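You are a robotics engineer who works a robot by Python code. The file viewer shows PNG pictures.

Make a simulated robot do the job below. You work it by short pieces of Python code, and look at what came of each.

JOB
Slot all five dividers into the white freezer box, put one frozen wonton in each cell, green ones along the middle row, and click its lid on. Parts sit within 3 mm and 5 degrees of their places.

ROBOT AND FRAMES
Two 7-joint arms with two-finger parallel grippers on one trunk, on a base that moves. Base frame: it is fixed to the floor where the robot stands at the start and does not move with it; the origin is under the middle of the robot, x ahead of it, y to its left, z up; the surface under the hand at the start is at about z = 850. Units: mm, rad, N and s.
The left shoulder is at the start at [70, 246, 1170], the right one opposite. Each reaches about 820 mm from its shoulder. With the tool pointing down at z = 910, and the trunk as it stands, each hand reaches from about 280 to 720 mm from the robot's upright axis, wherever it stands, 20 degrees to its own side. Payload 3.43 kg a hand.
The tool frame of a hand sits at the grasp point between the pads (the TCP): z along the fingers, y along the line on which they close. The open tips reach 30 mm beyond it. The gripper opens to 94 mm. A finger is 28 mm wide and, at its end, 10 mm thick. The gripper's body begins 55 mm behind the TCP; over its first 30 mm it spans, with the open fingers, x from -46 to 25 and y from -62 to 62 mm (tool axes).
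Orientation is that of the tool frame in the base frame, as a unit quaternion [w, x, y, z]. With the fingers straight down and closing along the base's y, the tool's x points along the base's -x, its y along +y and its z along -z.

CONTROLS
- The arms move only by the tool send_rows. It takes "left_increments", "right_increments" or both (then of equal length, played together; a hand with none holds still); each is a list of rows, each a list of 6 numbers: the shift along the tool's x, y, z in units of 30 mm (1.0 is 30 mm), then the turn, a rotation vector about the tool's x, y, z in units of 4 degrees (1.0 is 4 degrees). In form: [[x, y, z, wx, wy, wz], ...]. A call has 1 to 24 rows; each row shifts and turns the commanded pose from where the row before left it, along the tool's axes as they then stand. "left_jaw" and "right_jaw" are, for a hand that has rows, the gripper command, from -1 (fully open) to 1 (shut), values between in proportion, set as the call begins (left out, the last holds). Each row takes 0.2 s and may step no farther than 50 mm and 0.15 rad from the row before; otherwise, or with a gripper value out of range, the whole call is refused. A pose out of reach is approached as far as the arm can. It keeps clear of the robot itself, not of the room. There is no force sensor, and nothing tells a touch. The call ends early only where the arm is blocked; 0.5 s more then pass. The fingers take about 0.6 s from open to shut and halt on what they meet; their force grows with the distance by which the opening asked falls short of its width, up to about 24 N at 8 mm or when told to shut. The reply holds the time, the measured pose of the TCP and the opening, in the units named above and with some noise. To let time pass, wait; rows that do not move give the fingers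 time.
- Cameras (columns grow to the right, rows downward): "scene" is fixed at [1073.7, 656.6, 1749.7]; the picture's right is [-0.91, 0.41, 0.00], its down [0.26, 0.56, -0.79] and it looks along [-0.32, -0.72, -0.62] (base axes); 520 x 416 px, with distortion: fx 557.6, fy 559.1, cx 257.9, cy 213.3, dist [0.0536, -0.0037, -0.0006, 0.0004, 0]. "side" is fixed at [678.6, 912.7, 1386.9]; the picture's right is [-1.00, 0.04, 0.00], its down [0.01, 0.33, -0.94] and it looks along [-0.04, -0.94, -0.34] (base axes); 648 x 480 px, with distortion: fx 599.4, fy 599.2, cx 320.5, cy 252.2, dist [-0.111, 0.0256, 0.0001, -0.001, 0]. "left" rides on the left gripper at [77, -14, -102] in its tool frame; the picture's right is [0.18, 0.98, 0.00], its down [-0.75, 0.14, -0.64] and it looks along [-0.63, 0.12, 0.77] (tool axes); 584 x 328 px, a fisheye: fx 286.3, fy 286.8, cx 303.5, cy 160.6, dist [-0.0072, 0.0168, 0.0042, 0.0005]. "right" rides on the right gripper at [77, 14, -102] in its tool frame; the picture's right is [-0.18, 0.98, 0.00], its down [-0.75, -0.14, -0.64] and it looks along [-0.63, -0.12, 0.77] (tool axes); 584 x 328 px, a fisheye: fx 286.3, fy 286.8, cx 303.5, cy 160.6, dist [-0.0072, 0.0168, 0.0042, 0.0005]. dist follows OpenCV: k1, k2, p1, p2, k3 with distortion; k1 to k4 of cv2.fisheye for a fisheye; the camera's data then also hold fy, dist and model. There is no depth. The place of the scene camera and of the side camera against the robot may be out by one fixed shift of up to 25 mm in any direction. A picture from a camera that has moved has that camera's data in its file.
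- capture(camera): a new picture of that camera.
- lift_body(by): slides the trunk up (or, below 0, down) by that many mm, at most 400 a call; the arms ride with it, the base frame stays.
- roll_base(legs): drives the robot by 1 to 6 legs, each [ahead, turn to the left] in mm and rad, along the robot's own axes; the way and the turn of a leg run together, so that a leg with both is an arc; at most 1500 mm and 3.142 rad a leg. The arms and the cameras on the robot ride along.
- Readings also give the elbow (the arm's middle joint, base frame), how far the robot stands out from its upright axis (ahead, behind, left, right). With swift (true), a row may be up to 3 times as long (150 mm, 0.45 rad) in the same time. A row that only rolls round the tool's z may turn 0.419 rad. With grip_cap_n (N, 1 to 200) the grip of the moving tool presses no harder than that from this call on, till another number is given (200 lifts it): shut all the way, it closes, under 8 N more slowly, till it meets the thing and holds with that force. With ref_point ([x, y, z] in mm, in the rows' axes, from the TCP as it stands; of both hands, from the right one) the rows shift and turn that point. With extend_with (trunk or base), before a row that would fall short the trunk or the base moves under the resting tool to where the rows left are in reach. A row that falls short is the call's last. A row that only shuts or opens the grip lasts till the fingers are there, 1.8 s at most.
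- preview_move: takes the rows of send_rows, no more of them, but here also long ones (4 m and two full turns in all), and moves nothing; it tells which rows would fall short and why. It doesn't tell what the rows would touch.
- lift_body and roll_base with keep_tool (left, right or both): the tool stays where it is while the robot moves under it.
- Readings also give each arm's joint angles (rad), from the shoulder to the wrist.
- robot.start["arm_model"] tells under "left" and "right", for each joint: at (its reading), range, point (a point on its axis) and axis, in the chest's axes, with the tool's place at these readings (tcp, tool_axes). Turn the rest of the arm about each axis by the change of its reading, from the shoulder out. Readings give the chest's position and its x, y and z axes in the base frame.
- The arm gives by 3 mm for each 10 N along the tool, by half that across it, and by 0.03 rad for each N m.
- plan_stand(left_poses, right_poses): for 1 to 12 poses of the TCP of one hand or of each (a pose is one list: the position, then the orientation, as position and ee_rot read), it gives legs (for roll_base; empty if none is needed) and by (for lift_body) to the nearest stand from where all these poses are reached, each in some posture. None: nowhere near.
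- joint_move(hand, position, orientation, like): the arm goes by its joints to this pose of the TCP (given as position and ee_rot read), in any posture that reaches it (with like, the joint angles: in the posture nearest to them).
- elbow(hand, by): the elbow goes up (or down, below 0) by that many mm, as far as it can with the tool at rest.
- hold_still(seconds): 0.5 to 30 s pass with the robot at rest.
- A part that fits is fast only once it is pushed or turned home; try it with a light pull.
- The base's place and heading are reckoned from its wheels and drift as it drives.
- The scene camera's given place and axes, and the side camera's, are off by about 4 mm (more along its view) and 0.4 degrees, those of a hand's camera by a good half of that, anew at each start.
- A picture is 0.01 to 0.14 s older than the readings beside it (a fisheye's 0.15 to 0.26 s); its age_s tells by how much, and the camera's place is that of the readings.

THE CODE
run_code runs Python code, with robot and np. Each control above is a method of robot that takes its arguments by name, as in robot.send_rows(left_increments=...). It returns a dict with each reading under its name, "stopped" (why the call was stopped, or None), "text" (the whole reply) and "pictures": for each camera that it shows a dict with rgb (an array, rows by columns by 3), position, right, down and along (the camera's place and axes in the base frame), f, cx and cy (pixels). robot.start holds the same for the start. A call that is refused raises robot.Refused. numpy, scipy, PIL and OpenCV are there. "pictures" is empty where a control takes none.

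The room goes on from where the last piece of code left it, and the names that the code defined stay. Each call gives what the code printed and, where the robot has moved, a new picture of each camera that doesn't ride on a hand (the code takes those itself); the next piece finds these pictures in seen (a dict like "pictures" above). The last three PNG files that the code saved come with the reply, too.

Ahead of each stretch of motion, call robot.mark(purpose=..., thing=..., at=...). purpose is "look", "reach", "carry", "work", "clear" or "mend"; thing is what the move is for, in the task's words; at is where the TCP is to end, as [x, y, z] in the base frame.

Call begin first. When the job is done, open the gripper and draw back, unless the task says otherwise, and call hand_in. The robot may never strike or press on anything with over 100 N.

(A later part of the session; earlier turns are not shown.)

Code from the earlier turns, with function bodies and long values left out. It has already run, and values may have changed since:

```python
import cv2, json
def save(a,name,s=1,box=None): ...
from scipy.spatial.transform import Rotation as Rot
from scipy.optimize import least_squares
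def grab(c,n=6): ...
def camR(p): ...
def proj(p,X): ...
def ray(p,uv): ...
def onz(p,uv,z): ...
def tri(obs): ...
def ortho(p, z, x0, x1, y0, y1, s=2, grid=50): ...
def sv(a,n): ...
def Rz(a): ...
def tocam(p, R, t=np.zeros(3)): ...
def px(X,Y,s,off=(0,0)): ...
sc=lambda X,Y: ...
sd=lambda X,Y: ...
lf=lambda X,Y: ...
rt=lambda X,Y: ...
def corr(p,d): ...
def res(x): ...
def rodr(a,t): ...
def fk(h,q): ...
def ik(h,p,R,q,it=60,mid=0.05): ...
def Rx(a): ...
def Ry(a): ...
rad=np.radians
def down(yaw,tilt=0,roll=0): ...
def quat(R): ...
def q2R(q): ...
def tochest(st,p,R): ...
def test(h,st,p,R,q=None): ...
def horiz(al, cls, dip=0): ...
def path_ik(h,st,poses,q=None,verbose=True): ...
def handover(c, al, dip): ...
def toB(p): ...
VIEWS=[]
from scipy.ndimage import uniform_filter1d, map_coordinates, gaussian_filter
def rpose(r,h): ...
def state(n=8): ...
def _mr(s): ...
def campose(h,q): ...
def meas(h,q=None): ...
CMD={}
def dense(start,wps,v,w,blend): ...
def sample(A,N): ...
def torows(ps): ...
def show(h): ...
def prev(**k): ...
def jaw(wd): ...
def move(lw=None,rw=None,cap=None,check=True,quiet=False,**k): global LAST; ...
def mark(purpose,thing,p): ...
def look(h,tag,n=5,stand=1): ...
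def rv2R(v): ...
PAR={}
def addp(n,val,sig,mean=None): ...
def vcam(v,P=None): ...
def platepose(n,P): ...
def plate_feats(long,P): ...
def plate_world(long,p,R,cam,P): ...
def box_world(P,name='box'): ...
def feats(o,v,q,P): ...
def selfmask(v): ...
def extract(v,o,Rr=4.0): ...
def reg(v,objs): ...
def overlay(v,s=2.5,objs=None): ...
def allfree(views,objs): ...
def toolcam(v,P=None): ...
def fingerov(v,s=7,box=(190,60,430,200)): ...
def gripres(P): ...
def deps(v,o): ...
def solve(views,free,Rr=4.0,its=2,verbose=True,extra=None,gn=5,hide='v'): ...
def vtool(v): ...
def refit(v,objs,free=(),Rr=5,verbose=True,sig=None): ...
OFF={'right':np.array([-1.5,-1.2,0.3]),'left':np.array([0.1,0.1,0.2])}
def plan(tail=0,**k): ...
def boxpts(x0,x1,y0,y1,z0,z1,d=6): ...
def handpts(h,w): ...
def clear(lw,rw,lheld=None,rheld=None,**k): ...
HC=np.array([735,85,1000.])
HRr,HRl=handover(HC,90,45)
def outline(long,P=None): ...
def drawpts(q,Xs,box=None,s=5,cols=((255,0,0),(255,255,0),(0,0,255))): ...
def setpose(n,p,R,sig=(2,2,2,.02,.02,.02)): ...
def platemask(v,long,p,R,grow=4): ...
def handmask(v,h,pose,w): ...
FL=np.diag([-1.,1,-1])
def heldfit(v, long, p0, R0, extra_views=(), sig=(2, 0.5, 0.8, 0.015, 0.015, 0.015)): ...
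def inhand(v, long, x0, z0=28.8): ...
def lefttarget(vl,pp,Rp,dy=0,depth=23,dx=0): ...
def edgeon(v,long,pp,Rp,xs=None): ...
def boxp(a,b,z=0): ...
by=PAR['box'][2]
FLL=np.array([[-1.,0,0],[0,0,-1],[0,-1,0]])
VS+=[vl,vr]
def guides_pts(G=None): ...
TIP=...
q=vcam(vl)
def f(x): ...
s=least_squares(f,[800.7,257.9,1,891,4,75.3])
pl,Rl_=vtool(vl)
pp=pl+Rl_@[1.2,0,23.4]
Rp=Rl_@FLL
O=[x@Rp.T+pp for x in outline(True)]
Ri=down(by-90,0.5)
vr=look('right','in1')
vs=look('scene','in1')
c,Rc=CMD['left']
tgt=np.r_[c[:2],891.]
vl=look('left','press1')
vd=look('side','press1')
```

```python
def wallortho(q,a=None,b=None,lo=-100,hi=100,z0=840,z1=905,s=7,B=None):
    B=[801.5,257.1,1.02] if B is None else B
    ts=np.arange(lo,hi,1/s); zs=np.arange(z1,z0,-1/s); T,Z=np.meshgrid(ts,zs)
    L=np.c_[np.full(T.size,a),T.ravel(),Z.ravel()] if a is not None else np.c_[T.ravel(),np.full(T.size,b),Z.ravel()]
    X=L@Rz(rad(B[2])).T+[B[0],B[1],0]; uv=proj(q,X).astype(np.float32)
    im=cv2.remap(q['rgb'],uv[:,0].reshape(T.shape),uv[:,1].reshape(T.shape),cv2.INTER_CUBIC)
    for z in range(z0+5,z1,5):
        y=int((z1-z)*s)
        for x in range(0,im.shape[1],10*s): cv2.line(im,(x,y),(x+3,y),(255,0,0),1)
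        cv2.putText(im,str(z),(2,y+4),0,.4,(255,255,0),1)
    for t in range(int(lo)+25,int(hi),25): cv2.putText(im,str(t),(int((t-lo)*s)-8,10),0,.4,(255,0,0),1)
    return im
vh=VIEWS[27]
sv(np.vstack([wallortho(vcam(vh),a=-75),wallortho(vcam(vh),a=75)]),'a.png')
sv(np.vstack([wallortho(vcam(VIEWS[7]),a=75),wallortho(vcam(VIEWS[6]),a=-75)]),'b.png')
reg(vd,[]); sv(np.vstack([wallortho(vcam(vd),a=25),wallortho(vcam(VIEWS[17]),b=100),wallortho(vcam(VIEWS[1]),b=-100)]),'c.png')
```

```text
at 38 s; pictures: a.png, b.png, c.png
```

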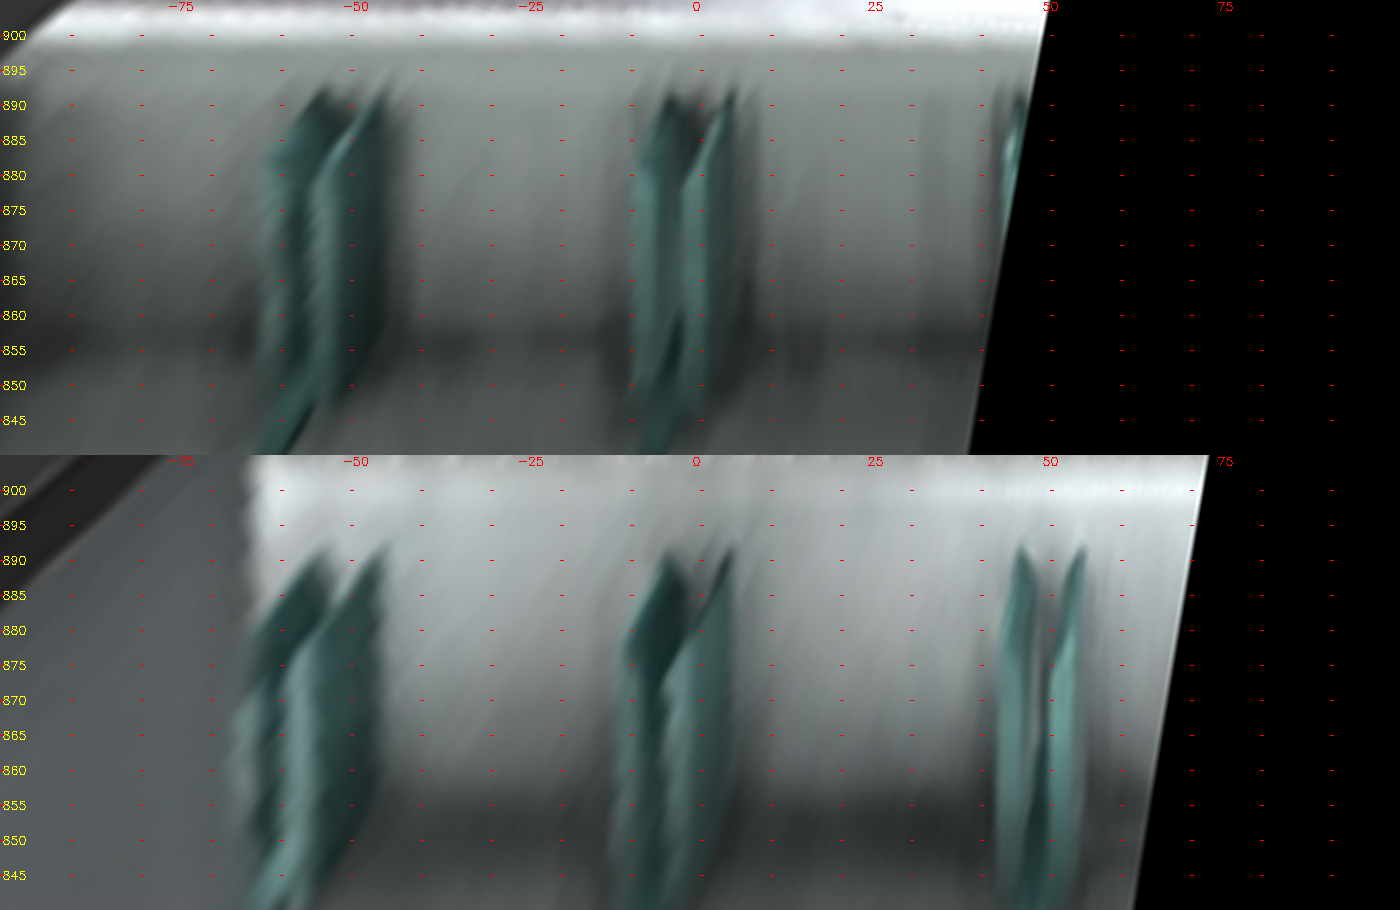

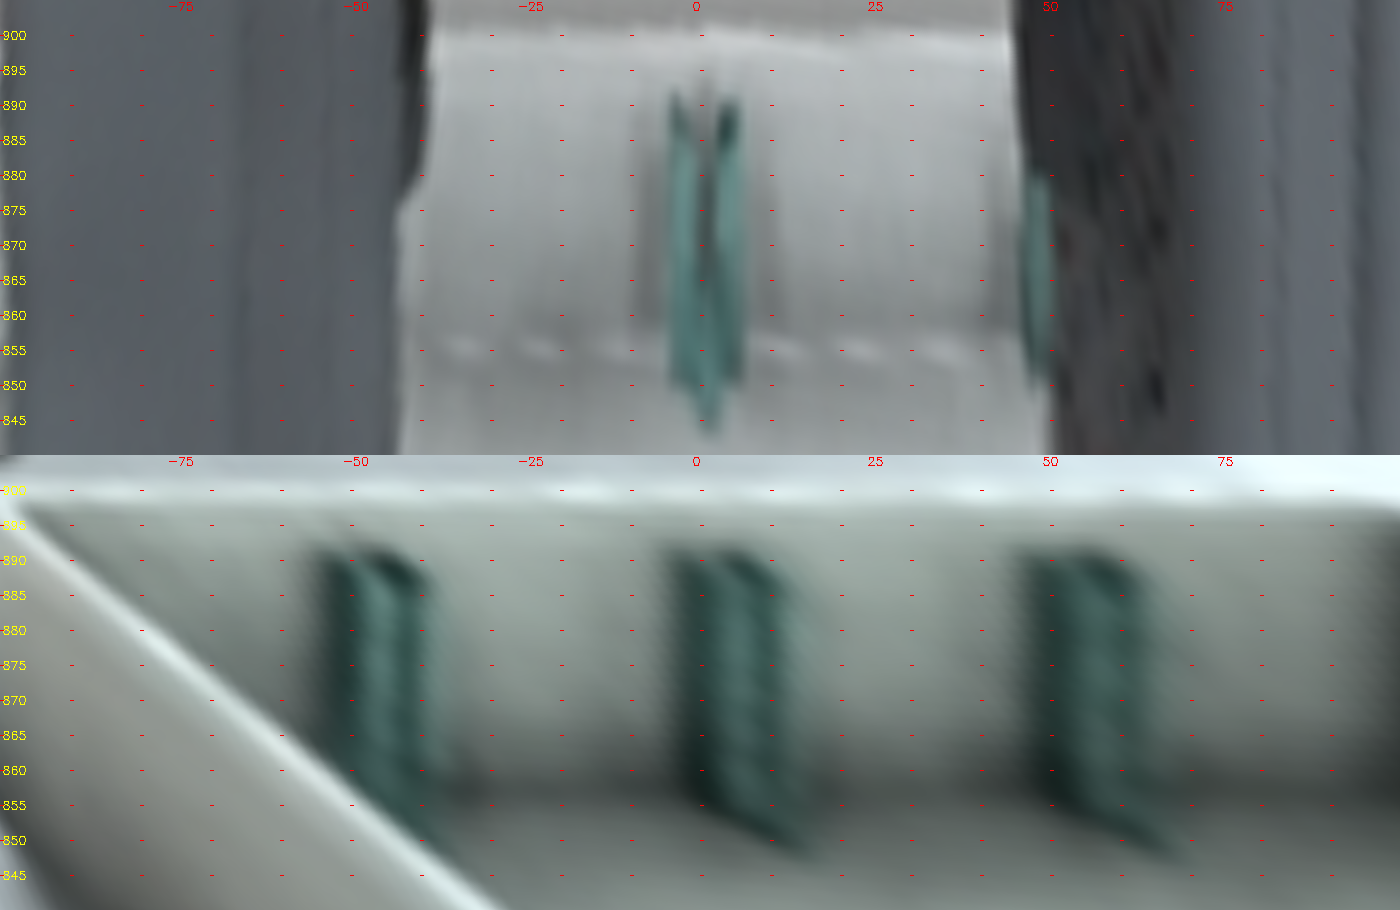

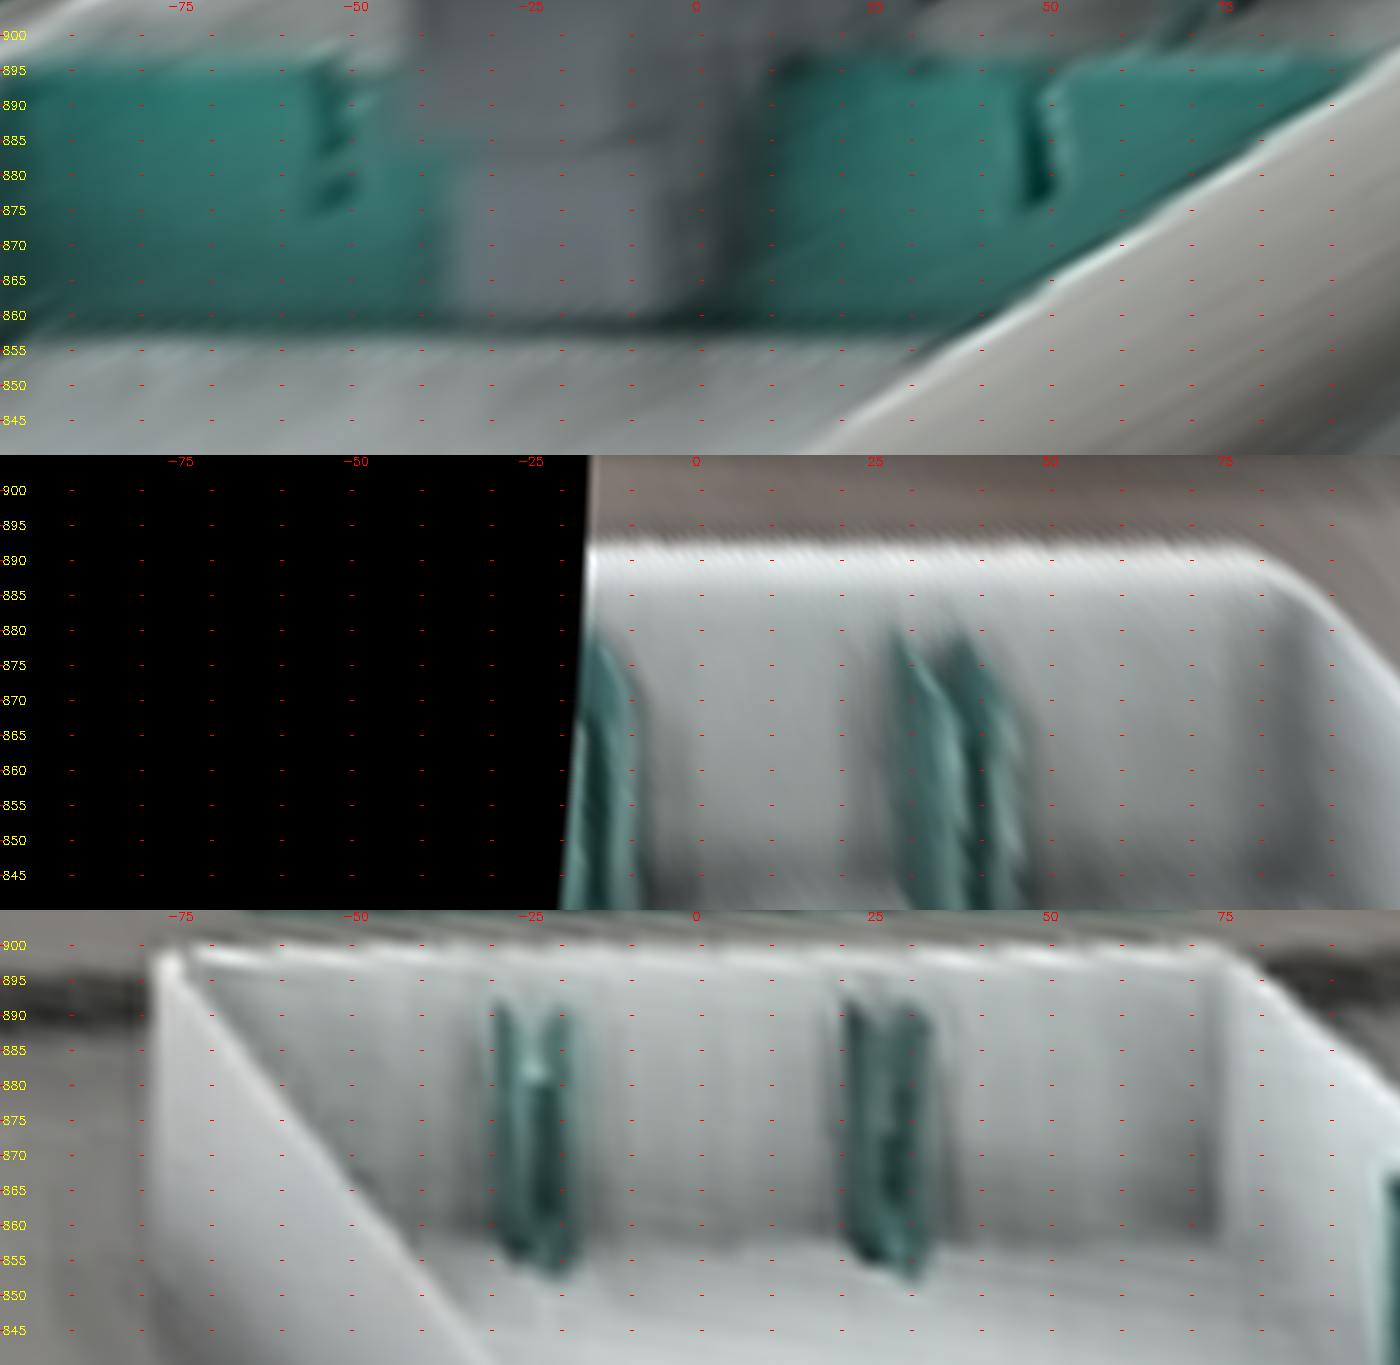

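```python
VS=[x for x in VS if x['id'] not in (17,20)]
c,Rc=CMD['left']; tgt=np.r_[c[:2],903.]
move(left=[(tgt,Rc,5)],blend=.5,tail=2)
vl=look('left','pull1'); vd2=look('side','pull1')
refit(vl,['box'],sig=[1.5,1.5,1.5,.1,.1,.15])
save(vl['p']['rgb'],'a.png',2.5); save(np.hstack([vd['p']['rgb'][270:400,130:290],vd2['p']['rgb'][270:400,130:290]]),'b.png',5)
```

```text
5 rows: every row is in reach
t 38.7 chest z 1170.4
left at [824.9 257.4 902.3] meas-cmd [-1.  -0.2 -0.7] rot [-0.08 -0.06 -0.05] w 2.6 q [1.979, 0.206, 0.625, 1.278, -0.49, -1.143, -0.679]
v37 [-0.04 -0.   -2.1   0.03 -0.01  0.  ] +- [0.14 1.5  0.14 0.09 0.1  0.11]
(37, 'left', 'pull1') box:21/0.09
true-cmd [-1.05 -0.18 -2.77] [-0.05 -0.06 -0.04]
at 39 s; pictures: scene, side, a.png, b.png
```

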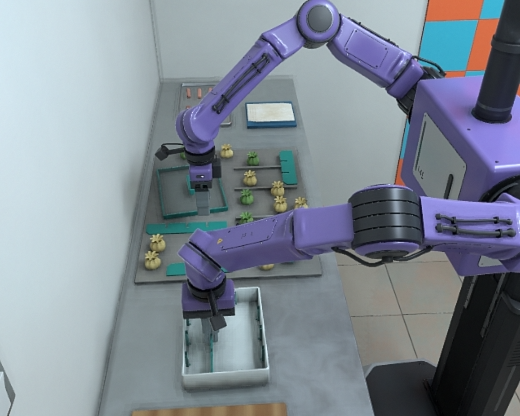

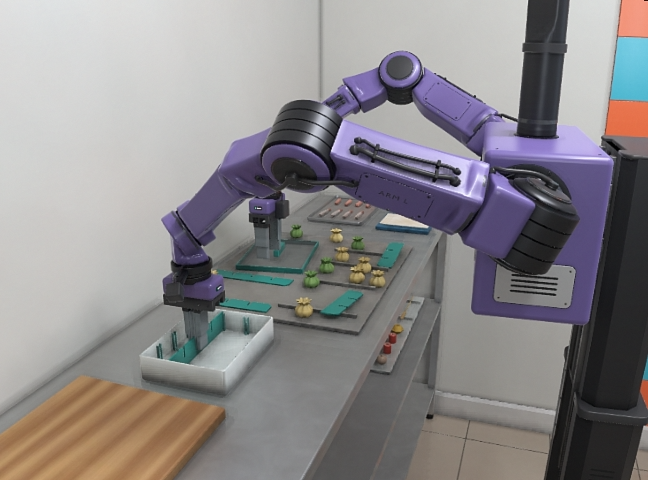

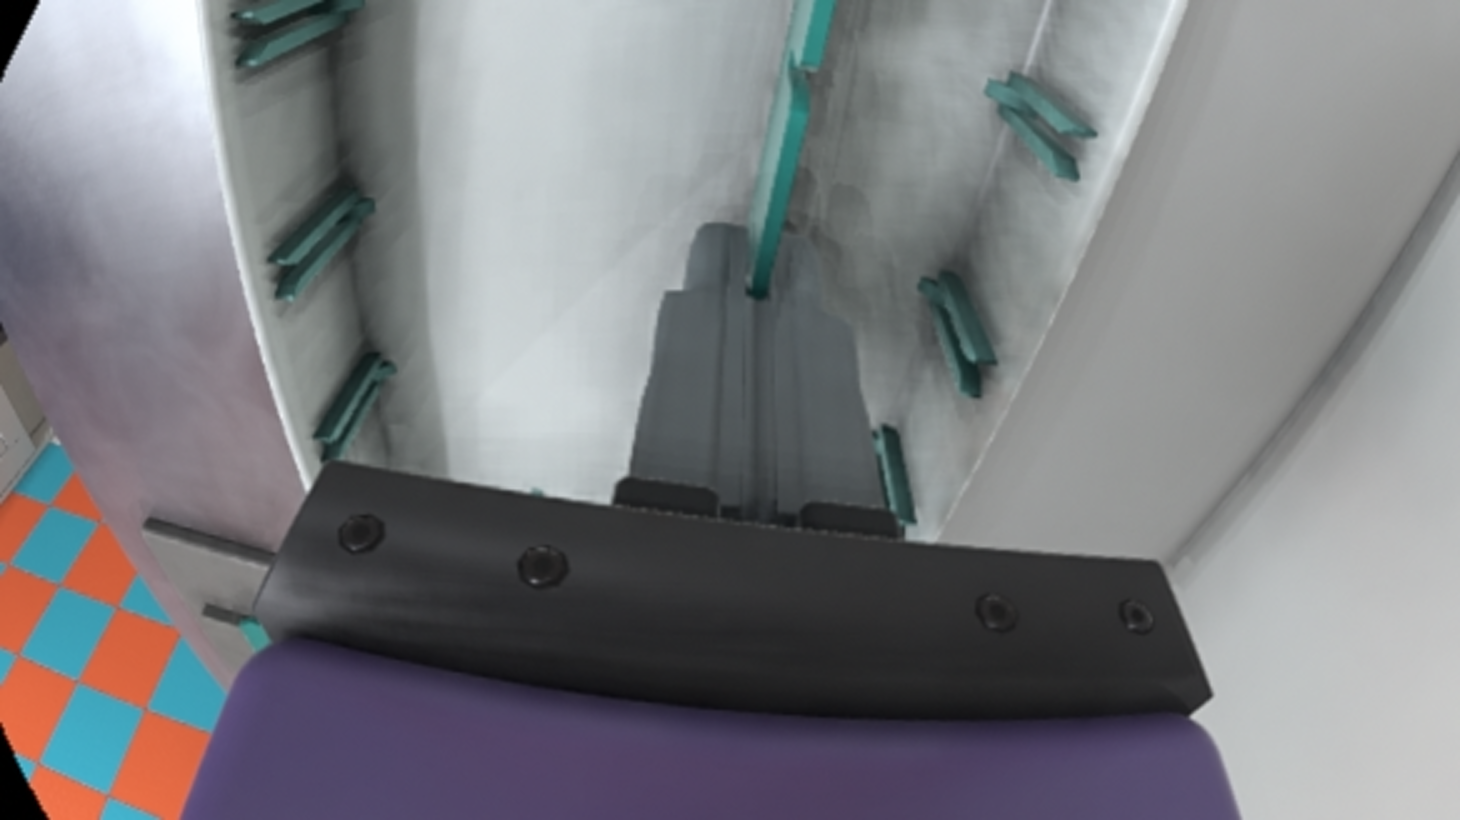

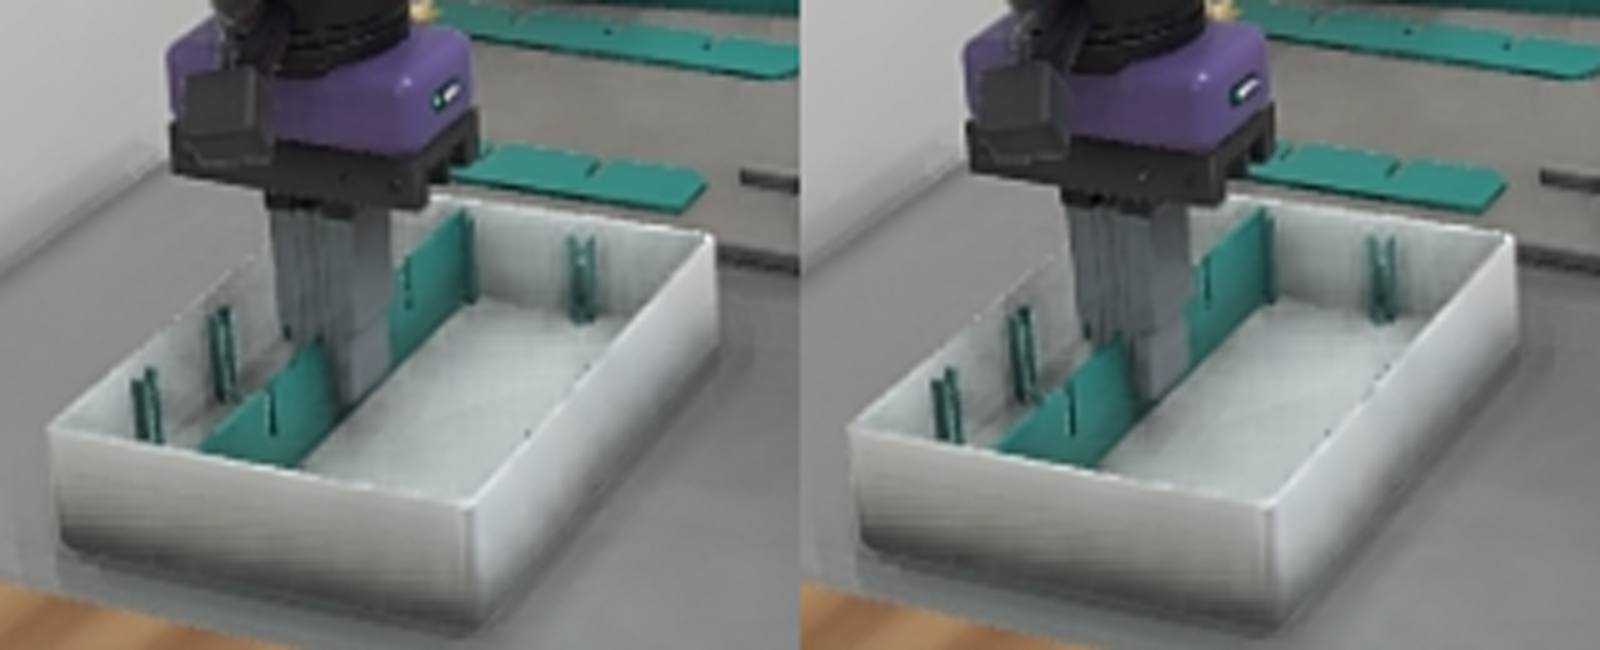

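```python
LAST=robot.hold_still(seconds=0.5); show('left')
vl=look('left','pull1b'); vd3=look('side','pull1b',10)
refit(vl,['box'],sig=[1.5,1.5,1.5,.1,.1,.15])
def shift(a,b,box):
    A=a[box[1]:box[3],box[0]:box[2]].astype(np.float32).mean(2); B=b[box[1]:box[3],box[0]:box[2]].astype(np.float32).mean(2)
    W=np.eye(2,3,dtype=np.float32); cc,W=cv2.findTransformECC(A,B,W,cv2.MOTION_TRANSLATION,(3,100,1e-5),None,3); return W[:,2].round(2),round(cc,3)
for nm,b in dict(hand=(160,280,228,312),plate=(174,344,192,358),boxFL=(135,345,160,385),boxN=(262,308,280,345),guide=(150,328,182,352)).items(): print(nm,shift(vd['p']['rgb'],vd3['p']['rgb'],b))
```

```text
left at [824.9 257.4 902.5] meas-cmd [-1.  -0.2 -0.5] rot [-0.08 -0.06 -0.05] w 2.6 q [1.979, 0.206, 0.625, 1.278, -0.49, -1.143, -0.679]
v39 [ 0.01  0.   -1.41  0.04 -0.   -0.01] +- [0.14 1.5  0.14 0.09 0.1  0.11]
(39, 'left', 'pull1b') box:22/0.17
true-cmd [-1.01 -0.18 -1.94] [-0.04 -0.06 -0.06]
hand (array([-0.63, -0.73], dtype=float32), 0.991)
plate (array([-0.21, -0.02], dtype=float32), 0.834)
boxFL (array([0.04, 0.04], dtype=float32), 0.999)
boxN (array([ 0.01, -0.  ], dtype=float32), 1.0)
guide (array([0.04, 0.08], dtype=float32), 0.996)
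at 39 s; pictures: scene, side
```

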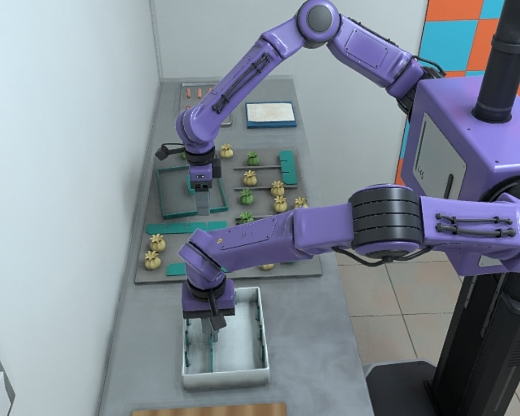

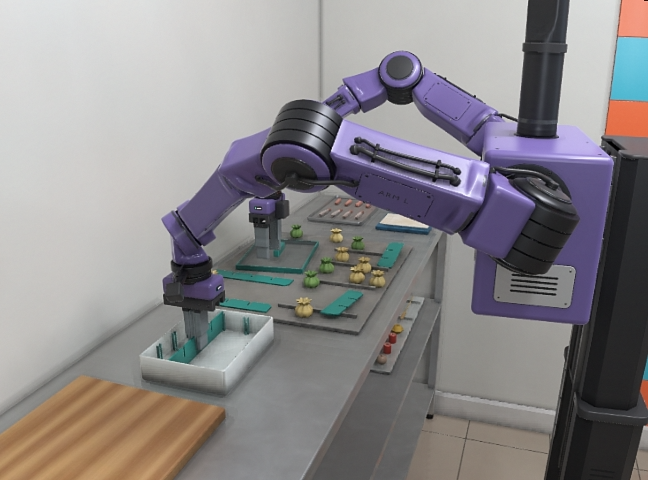

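```python
OFF['right']=np.array([-1.1,-0.9,0.3])
p,R=platepose('L2',PAR); gL2=p+R[:,0]*48; gL2[2]=889.7; gc=gL2-OFF['right']; yw=PAR['L2'][2]
c,Rc=CMD['left']
mark('work','long divider',np.r_[c[:2],897.5])
move(left=[(np.r_[c[:2],896.5],Rc,2)],right=[(gc+[0,0,12],down(yw)),(gc,down(yw),6)],blend=1.2,tail=2)
v=look('right','L2down'); addp('L2b',PAR['L2'],[5,5,3,.02,.02]); p,R=refit(v,['L2b','S1'],free=['L2b'],sig=[1,1,1,.1,.1,.1])
pp,Rp=platepose('L2b',PAR); print('tcp',p,'in plate',Rp.T@(p-pp))
sv(overlay(v),'a.png')
```

```text
7 rows: every row is in reach
t 41.5 chest z 1169.8
left at [825.8 257.8 901.1] meas-cmd [-0.1  0.2  4.6] rot [-0.23 -0.09 -0.12] w 2.6 q [1.97, 0.202, 0.625, 1.269, -0.49, -1.14, -0.684]
right at [837.9 -95.7 890.5] meas-cmd [-1.3 -1.2  1.1] rot [ 0.05  0.02 -0.04] w 53.6 q [2.058, 0.305, 0.436, 1.374, -0.433, -1.025, -2.339]
v41 [ 0.45 -0.09  0.37  0.1   0.02 -0.02] +- [0.26 0.3  0.23 0.08 0.08 0.09]
L2b [886.29 -96.41 179.16  -0.     0.  ] +- [0.29 0.3  0.17 0.02 0.02]
(41, 'right', 'L2down') L2b:36/0.09 S1:49/0.22
true-cmd [-0.85 -1.3   1.5 ] [ 0.15  0.03 -0.05]
tcp [838.37 -95.82 890.9 ] in plate [47.92  0.12 29.62]
at 42 s; pictures: scene, side, a.png
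```

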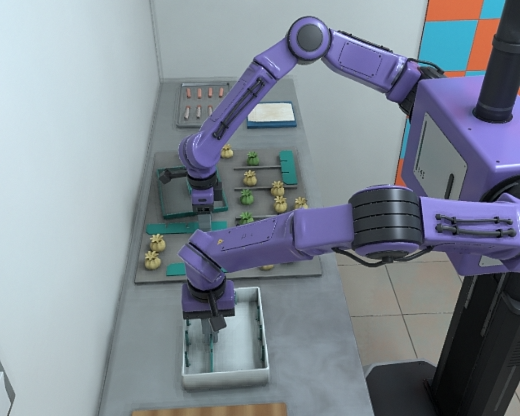

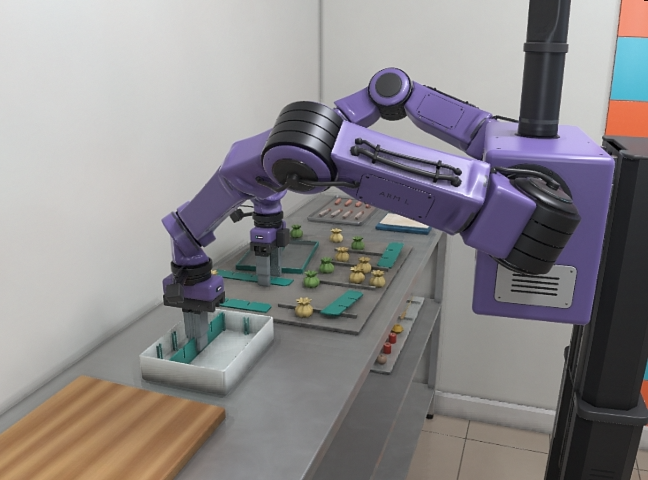

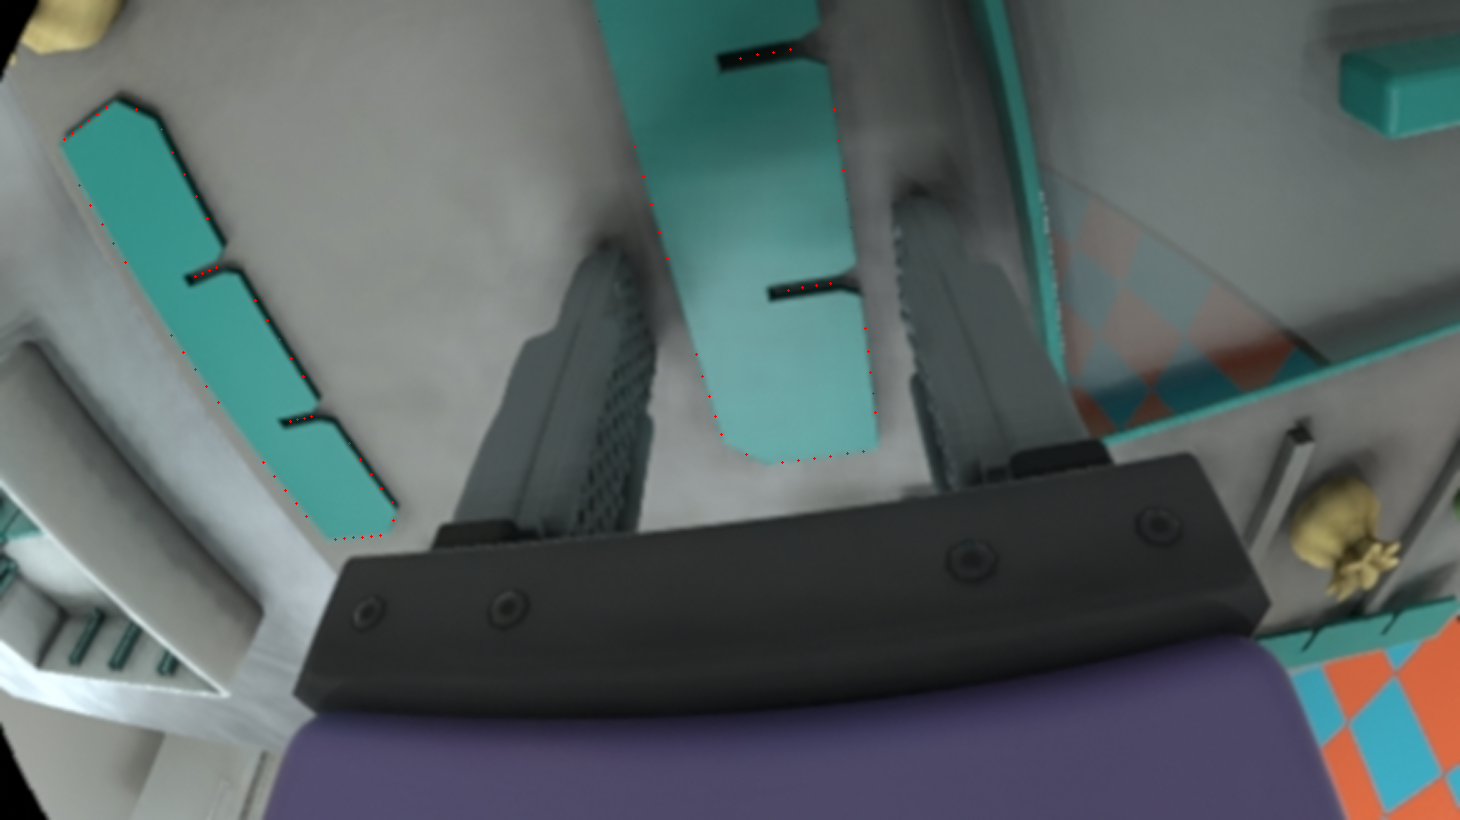

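```python
c,Rc=CMD['left']; cr,Rr0=CMD['right']
mark('reach','long divider',cr)
move(left=[(np.r_[c[:2],898.],Rc,2)],right=[(cr,Rr0)],lw=16,rw=0,blend=.3,nmin=3)
v=look('right','L2grip'); vl=look('left','rel1'); save(v['p']['rgb'],'a.png',2); save(vl['p']['rgb'],'b.png',2)
```

```text
t 43.7 chest z 1169.3
left at [826.5 257.9 898.2] meas-cmd [0.7 0.3 0.2] rot [-0.13 -0.18 -0.  ] w 16.7 q [1.97, 0.204, 0.621, 1.276, -0.496, -1.131, -0.682]
right at [839.  -94.4 889.4] meas-cmd [-0.2  0.1  0. ] rot [-0.02 -0.01  0.01] w 37.8 q [2.059, 0.304, 0.435, 1.377, -0.436, -1.021, -2.337]
at 44 s; pictures: scene, side, a.png, b.png
```

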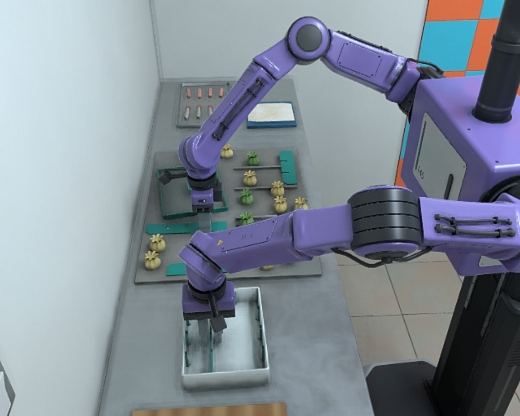

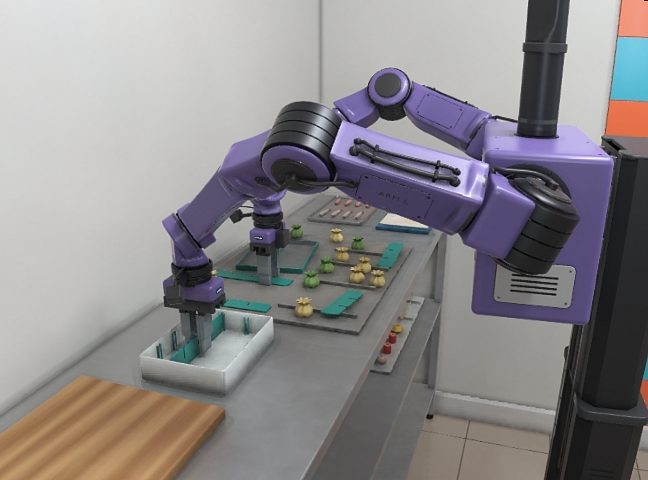

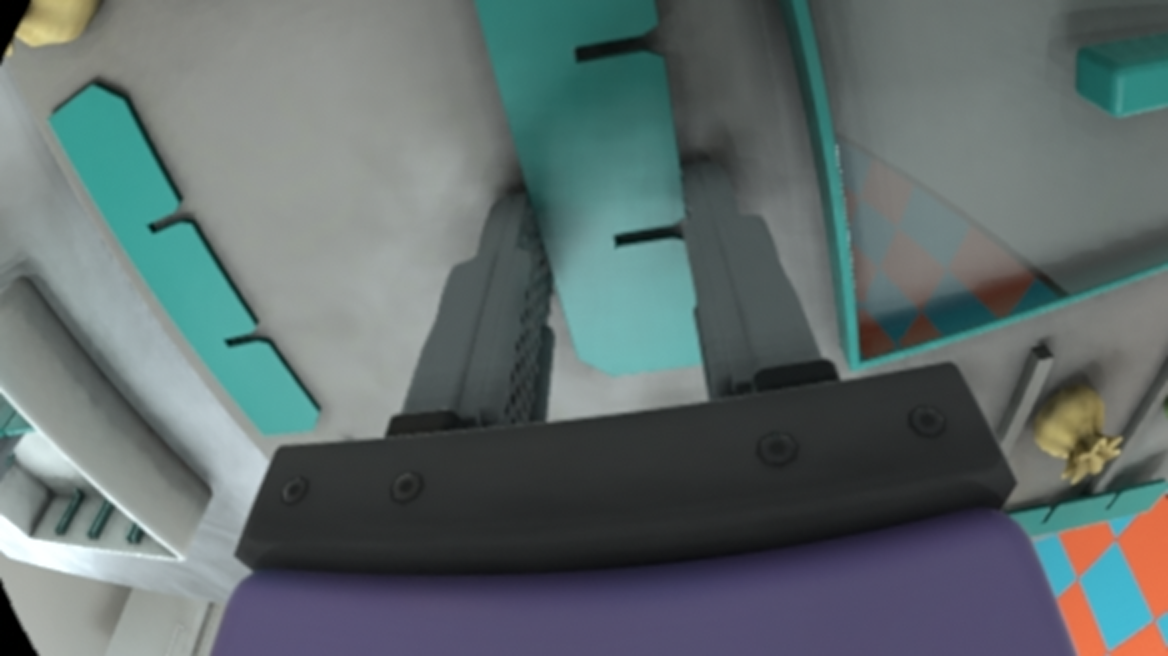

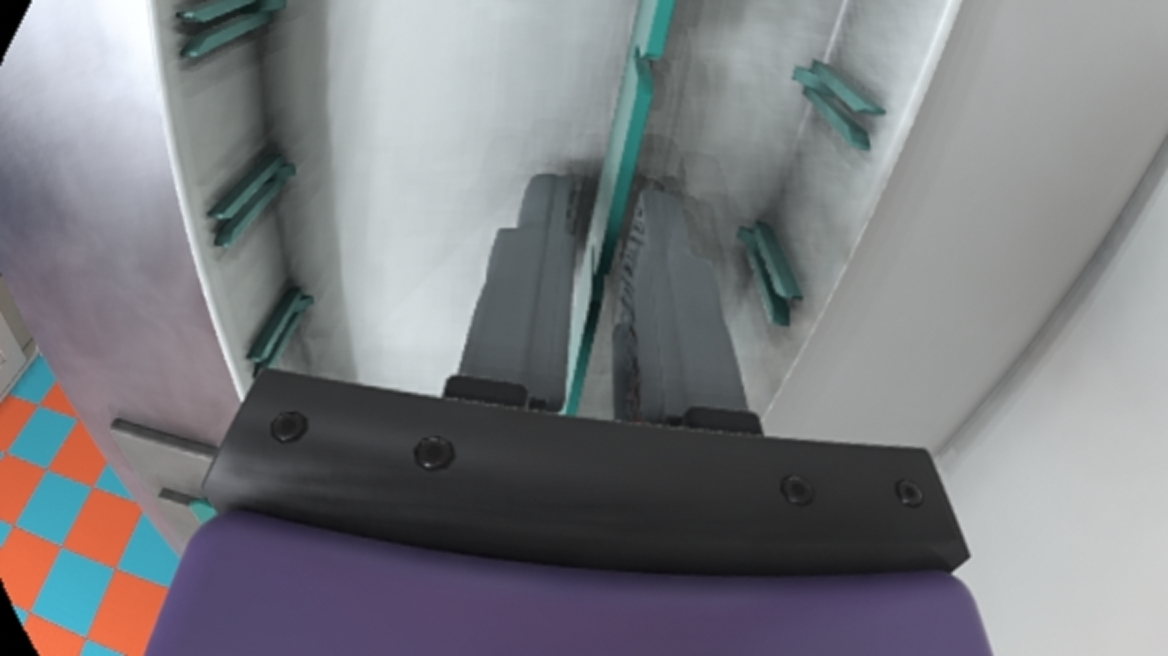

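```python
def dense(start,wps,v,w,blend):
    P=[start[0]]; Q=[Rot.from_matrix(start[1])]; ds=0.02
    pts=[start]+list(wps)
    for a,b in zip(pts[:-1],pts[1:]):
        vv=b[2] if len(b)>2 and b[2] else v
        pa,pb=np.array(a[0],float),np.array(b[0],float); rv=Rot.from_matrix(b[1]@a[1].T).as_rotvec()
        L=max(np.linalg.norm(pb-pa)/vv,np.linalg.norm(rv)/w,b[3] if len(b)>3 else 0); n=max(1,int(np.ceil(L/ds)))
        for s in np.linspace(0,1,n+1)[1:]:
            P.append(pa+(pb-pa)*s); Q.append(Rot.from_rotvec(rv*s)*Rot.from_matrix(a[1]))
    q=np.array([x.as_quat() for x in Q])
    for i in range(1,len(q)):
        if q[i]@q[i-1]<0: q[i]*=-1
    A=np.c_[np.array(P),q]; k=max(1,int(blend/ds))
    A=np.r_[np.repeat(A[:1],k//2+1,0),A,np.repeat(A[-1:],k//2+1,0)]
    A=uniform_filter1d(A,k,axis=0,mode='nearest')
    return A,(len(A)-1)*ds
c,Rc=CMD['left']; cr,Rr0=CMD['right']
xo=48.0; rT=HC-HRr[:,2]*28.8-HRr[:,0]*xo
mark('carry','long divider',rT)
move(left=[(c+[0,0,40],Rc,22),(c+[-5,0,75],down(-80))],right=[(cr+[0,0,15],Rr0,12),(cr+[0,0,55],Rr0),(cr+[-3,0,68],down(170))],blend=1.3)
v=look('right','L2lift'); reg(v,[]); vl=look('left','out1'); pp,Rp=inhand(v,True,xo)
save(v['p']['rgb'],'a.png',2); save(vl['p']['rgb'],'b.png',2)
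```

```text
5 rows: every row is in reach
t 45.1 chest z 1169.5
left at [819.5 258.  973. ] meas-cmd [-1.4  0.5 -0. ] rot [-0.14 -0.1   0.05] w 16.7 q [2.138, 0.223, 0.627, 1.342, -0.389, -1.258, -0.492]
right at [835.  -95.  958.7] meas-cmd [-1.2 -0.5  1.3] rot [ 0.06 -0.23 -0.09] w 37.8 q [2.231, 0.311, 0.414, 1.445, -0.332, -1.124, -2.171]
Lh [ 881.76 -103.34  930.18    0.01   -0.      2.96] +- [0.19 0.17 0.61 0.01 0.01 0.  ]
(44, 'right', 'L2lift') Lh:25/0.15
plate in right tool [47.42  0.09 28.72] [-0.12 -0.49  0.23]
at 45 s; pictures: scene, side, a.png, b.png
```

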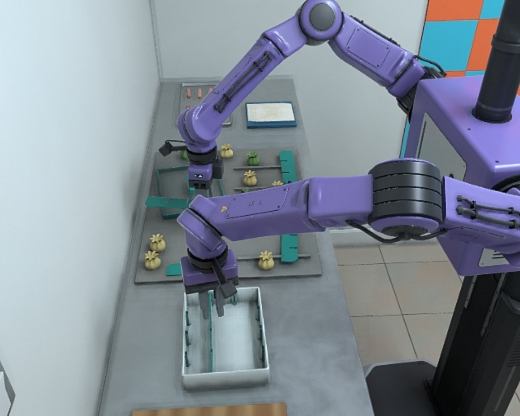

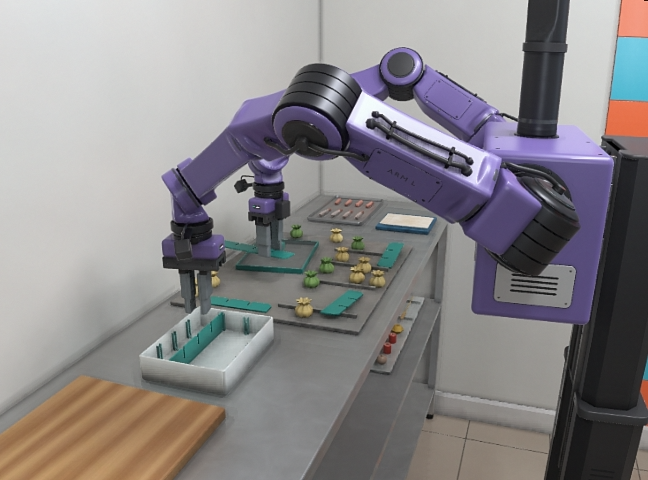

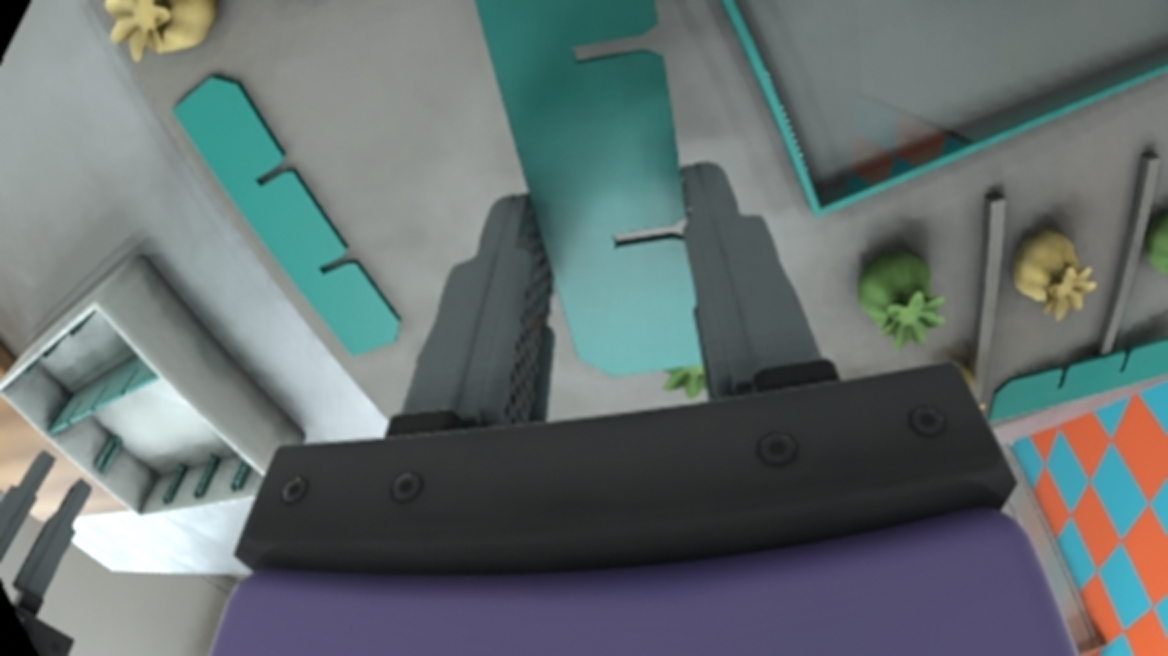

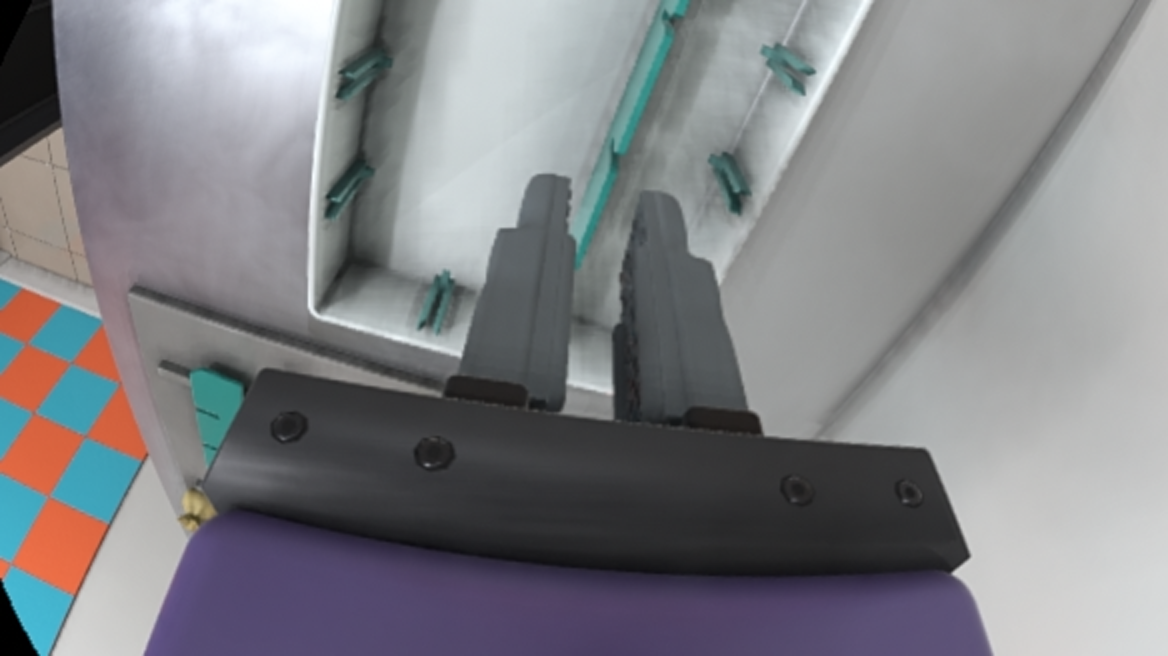

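```python
def ho_targets(xo,inrot=np.zeros(3),HC=HC):
    rT=HC-HRr[:,2]*28.8-HRr[:,0]*xo; Rp=HRr@rv2R(rad(np.array([0,inrot[1]*.5,inrot[2]])))@FL
    x=-Rp[:,0]; z=-Rp[:,1]; Rl=np.c_[x,np.cross(z,x),z]
    return rT,HC-z*23+[0,-.75,1.05],Rl
xo=47.4; rT,lT,lR=ho_targets(xo,[0,-.49,.23])
RH=boxpts(xo-99,xo+99,-19,19,27.5,30,4)
kw=dict(right=[([800,-30,995],down(90)),(rT,HRr)],left=[([785,230,1030],down(-40,0,-15)),(lT-lR[:,2]*58,lR)],w=0.149,blend=1.3)
clear(28,38,rheld=RH,**kw)
move(lw=28,**kw)
kw=dict(left=[(lT,lR)],v=25,blend=1.2,tail=3)
clear(28,38,**kw)
mark('reach','long divider',lT)
move(**kw)
def ho_check(long,xo,tag,xs):
    vl=look('left',tag); vr=look('right',tag); reg(vl,[]); reg(vr,[])
    pp,Rp=inhand(vr,long,xo); pl,Rl_=vtool(vl); print('plate in left tool',Rl_.T@(pp-pl),Rot.from_matrix(Rl_.T@Rp@FLL.T).as_rotvec()*57.3)
    dy=edgeon(vl,long,pp,Rp,xs=xs); print('y by left camera',(Rl_.T@(pp-pl))[1]+dy)
    O=[x@Rp.T+pp for x in outline(long)]
    sv(drawpts(vcam(vl),O,(220,0,400,210),5),'a.png'); save(vr['p']['rgb'],'b.png',2)
    return vl,vr
vl,vr=ho_check(True,xo,'ho2',np.arange(-55,28,3.))
```

```text
gap [229, 225, 212, 200, 189, 181, 175, 170, 167, 162, 154, 145, 134, 121, 108, 98, 90, 82, 67, 56, 43, 30, 22, 21]
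Lz [943, 944, 947, 952, 957, 963, 968, 974, 979, 985, 990, 994, 997, 998, 1000, 1002, 1005, 1007, 1009, 1012, 1014, 1017, 1019, 1019]
Rz [927, 929, 933, 936, 940, 944, 948, 952, 956, 960, 963, 961, 956, 952, 950, 948, 949, 951, 954, 959, 966, 973, 977, 978]
umax [984, 982, 975, 965, 952, 936, 918, 898, 893, 893, 891, 888, 884, 882, 890, 895, 896, 894, 889, 880, 868, 854, 837, 834]
23 rows: every row is in reach
t 50.2 chest z 1169.2
left at [ 735.2  141.7 1058.2] meas-cmd [-0.2  0.2 -0.2] rot [0.18 0.22 0.27] w 27.5 q [2.354, 0.452, 0.656, 1.775, 0.262, -0.819, 0.319]
right at [ 782.5   63.7 1021.8] meas-cmd [ 0.1 -0.9  1.4] rot [-0.1   0.04 -0.1 ] w 37.8 q [2.41, 0.19, 0.305, 1.691, 0.89, -0.876, -0.108]
gap [21, 18, 16, 15, 15, 15, 15, 15]
Lz [1019, 1014, 999, 984, 978, 978, 978, 978]
Rz [978, 978, 978, 978, 978, 978, 978, 978]
umax [830, 830, 830, 830, 830, 830, 830, 830]
7 rows: every row is in reach
t 51.7 chest z 1169.2
left at [ 735.6  101.1 1017.3] meas-cmd [0.6 0.6 0. ] rot [0.17 0.26 0.24] w 27.5 q [2.234, 0.351, 0.7, 1.742, 0.25, -0.684, 0.262]
Lh [ 735.65   84.28 1001.17    0.78    0.     -0.  ] +- [0.59 0.52 0.79 0.01 0.01 0.  ]
(47, 'right', 'ho2') Lh:13/0.09
plate in right tool [46.93  0.23 28.93] [0.02 0.05 0.13]
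plate in left tool [-0.1  -0.52 23.29] [ 0.37 -0.02  0.05]
side 1 28 -0.68 [-0.6  -0.55 -0.65 -0.65 -0.7  -0.65 -1.2  -0.65 -0.7  -0.7 ]
side -1 28 -1.18 [-1.2  -1.25 -1.25 -1.2  -1.2  -1.2   2.7   2.35  2.35 -0.95]
y by left camera -1.4465405855432778
at 52 s; pictures: scene, side, a.png, b.png
```

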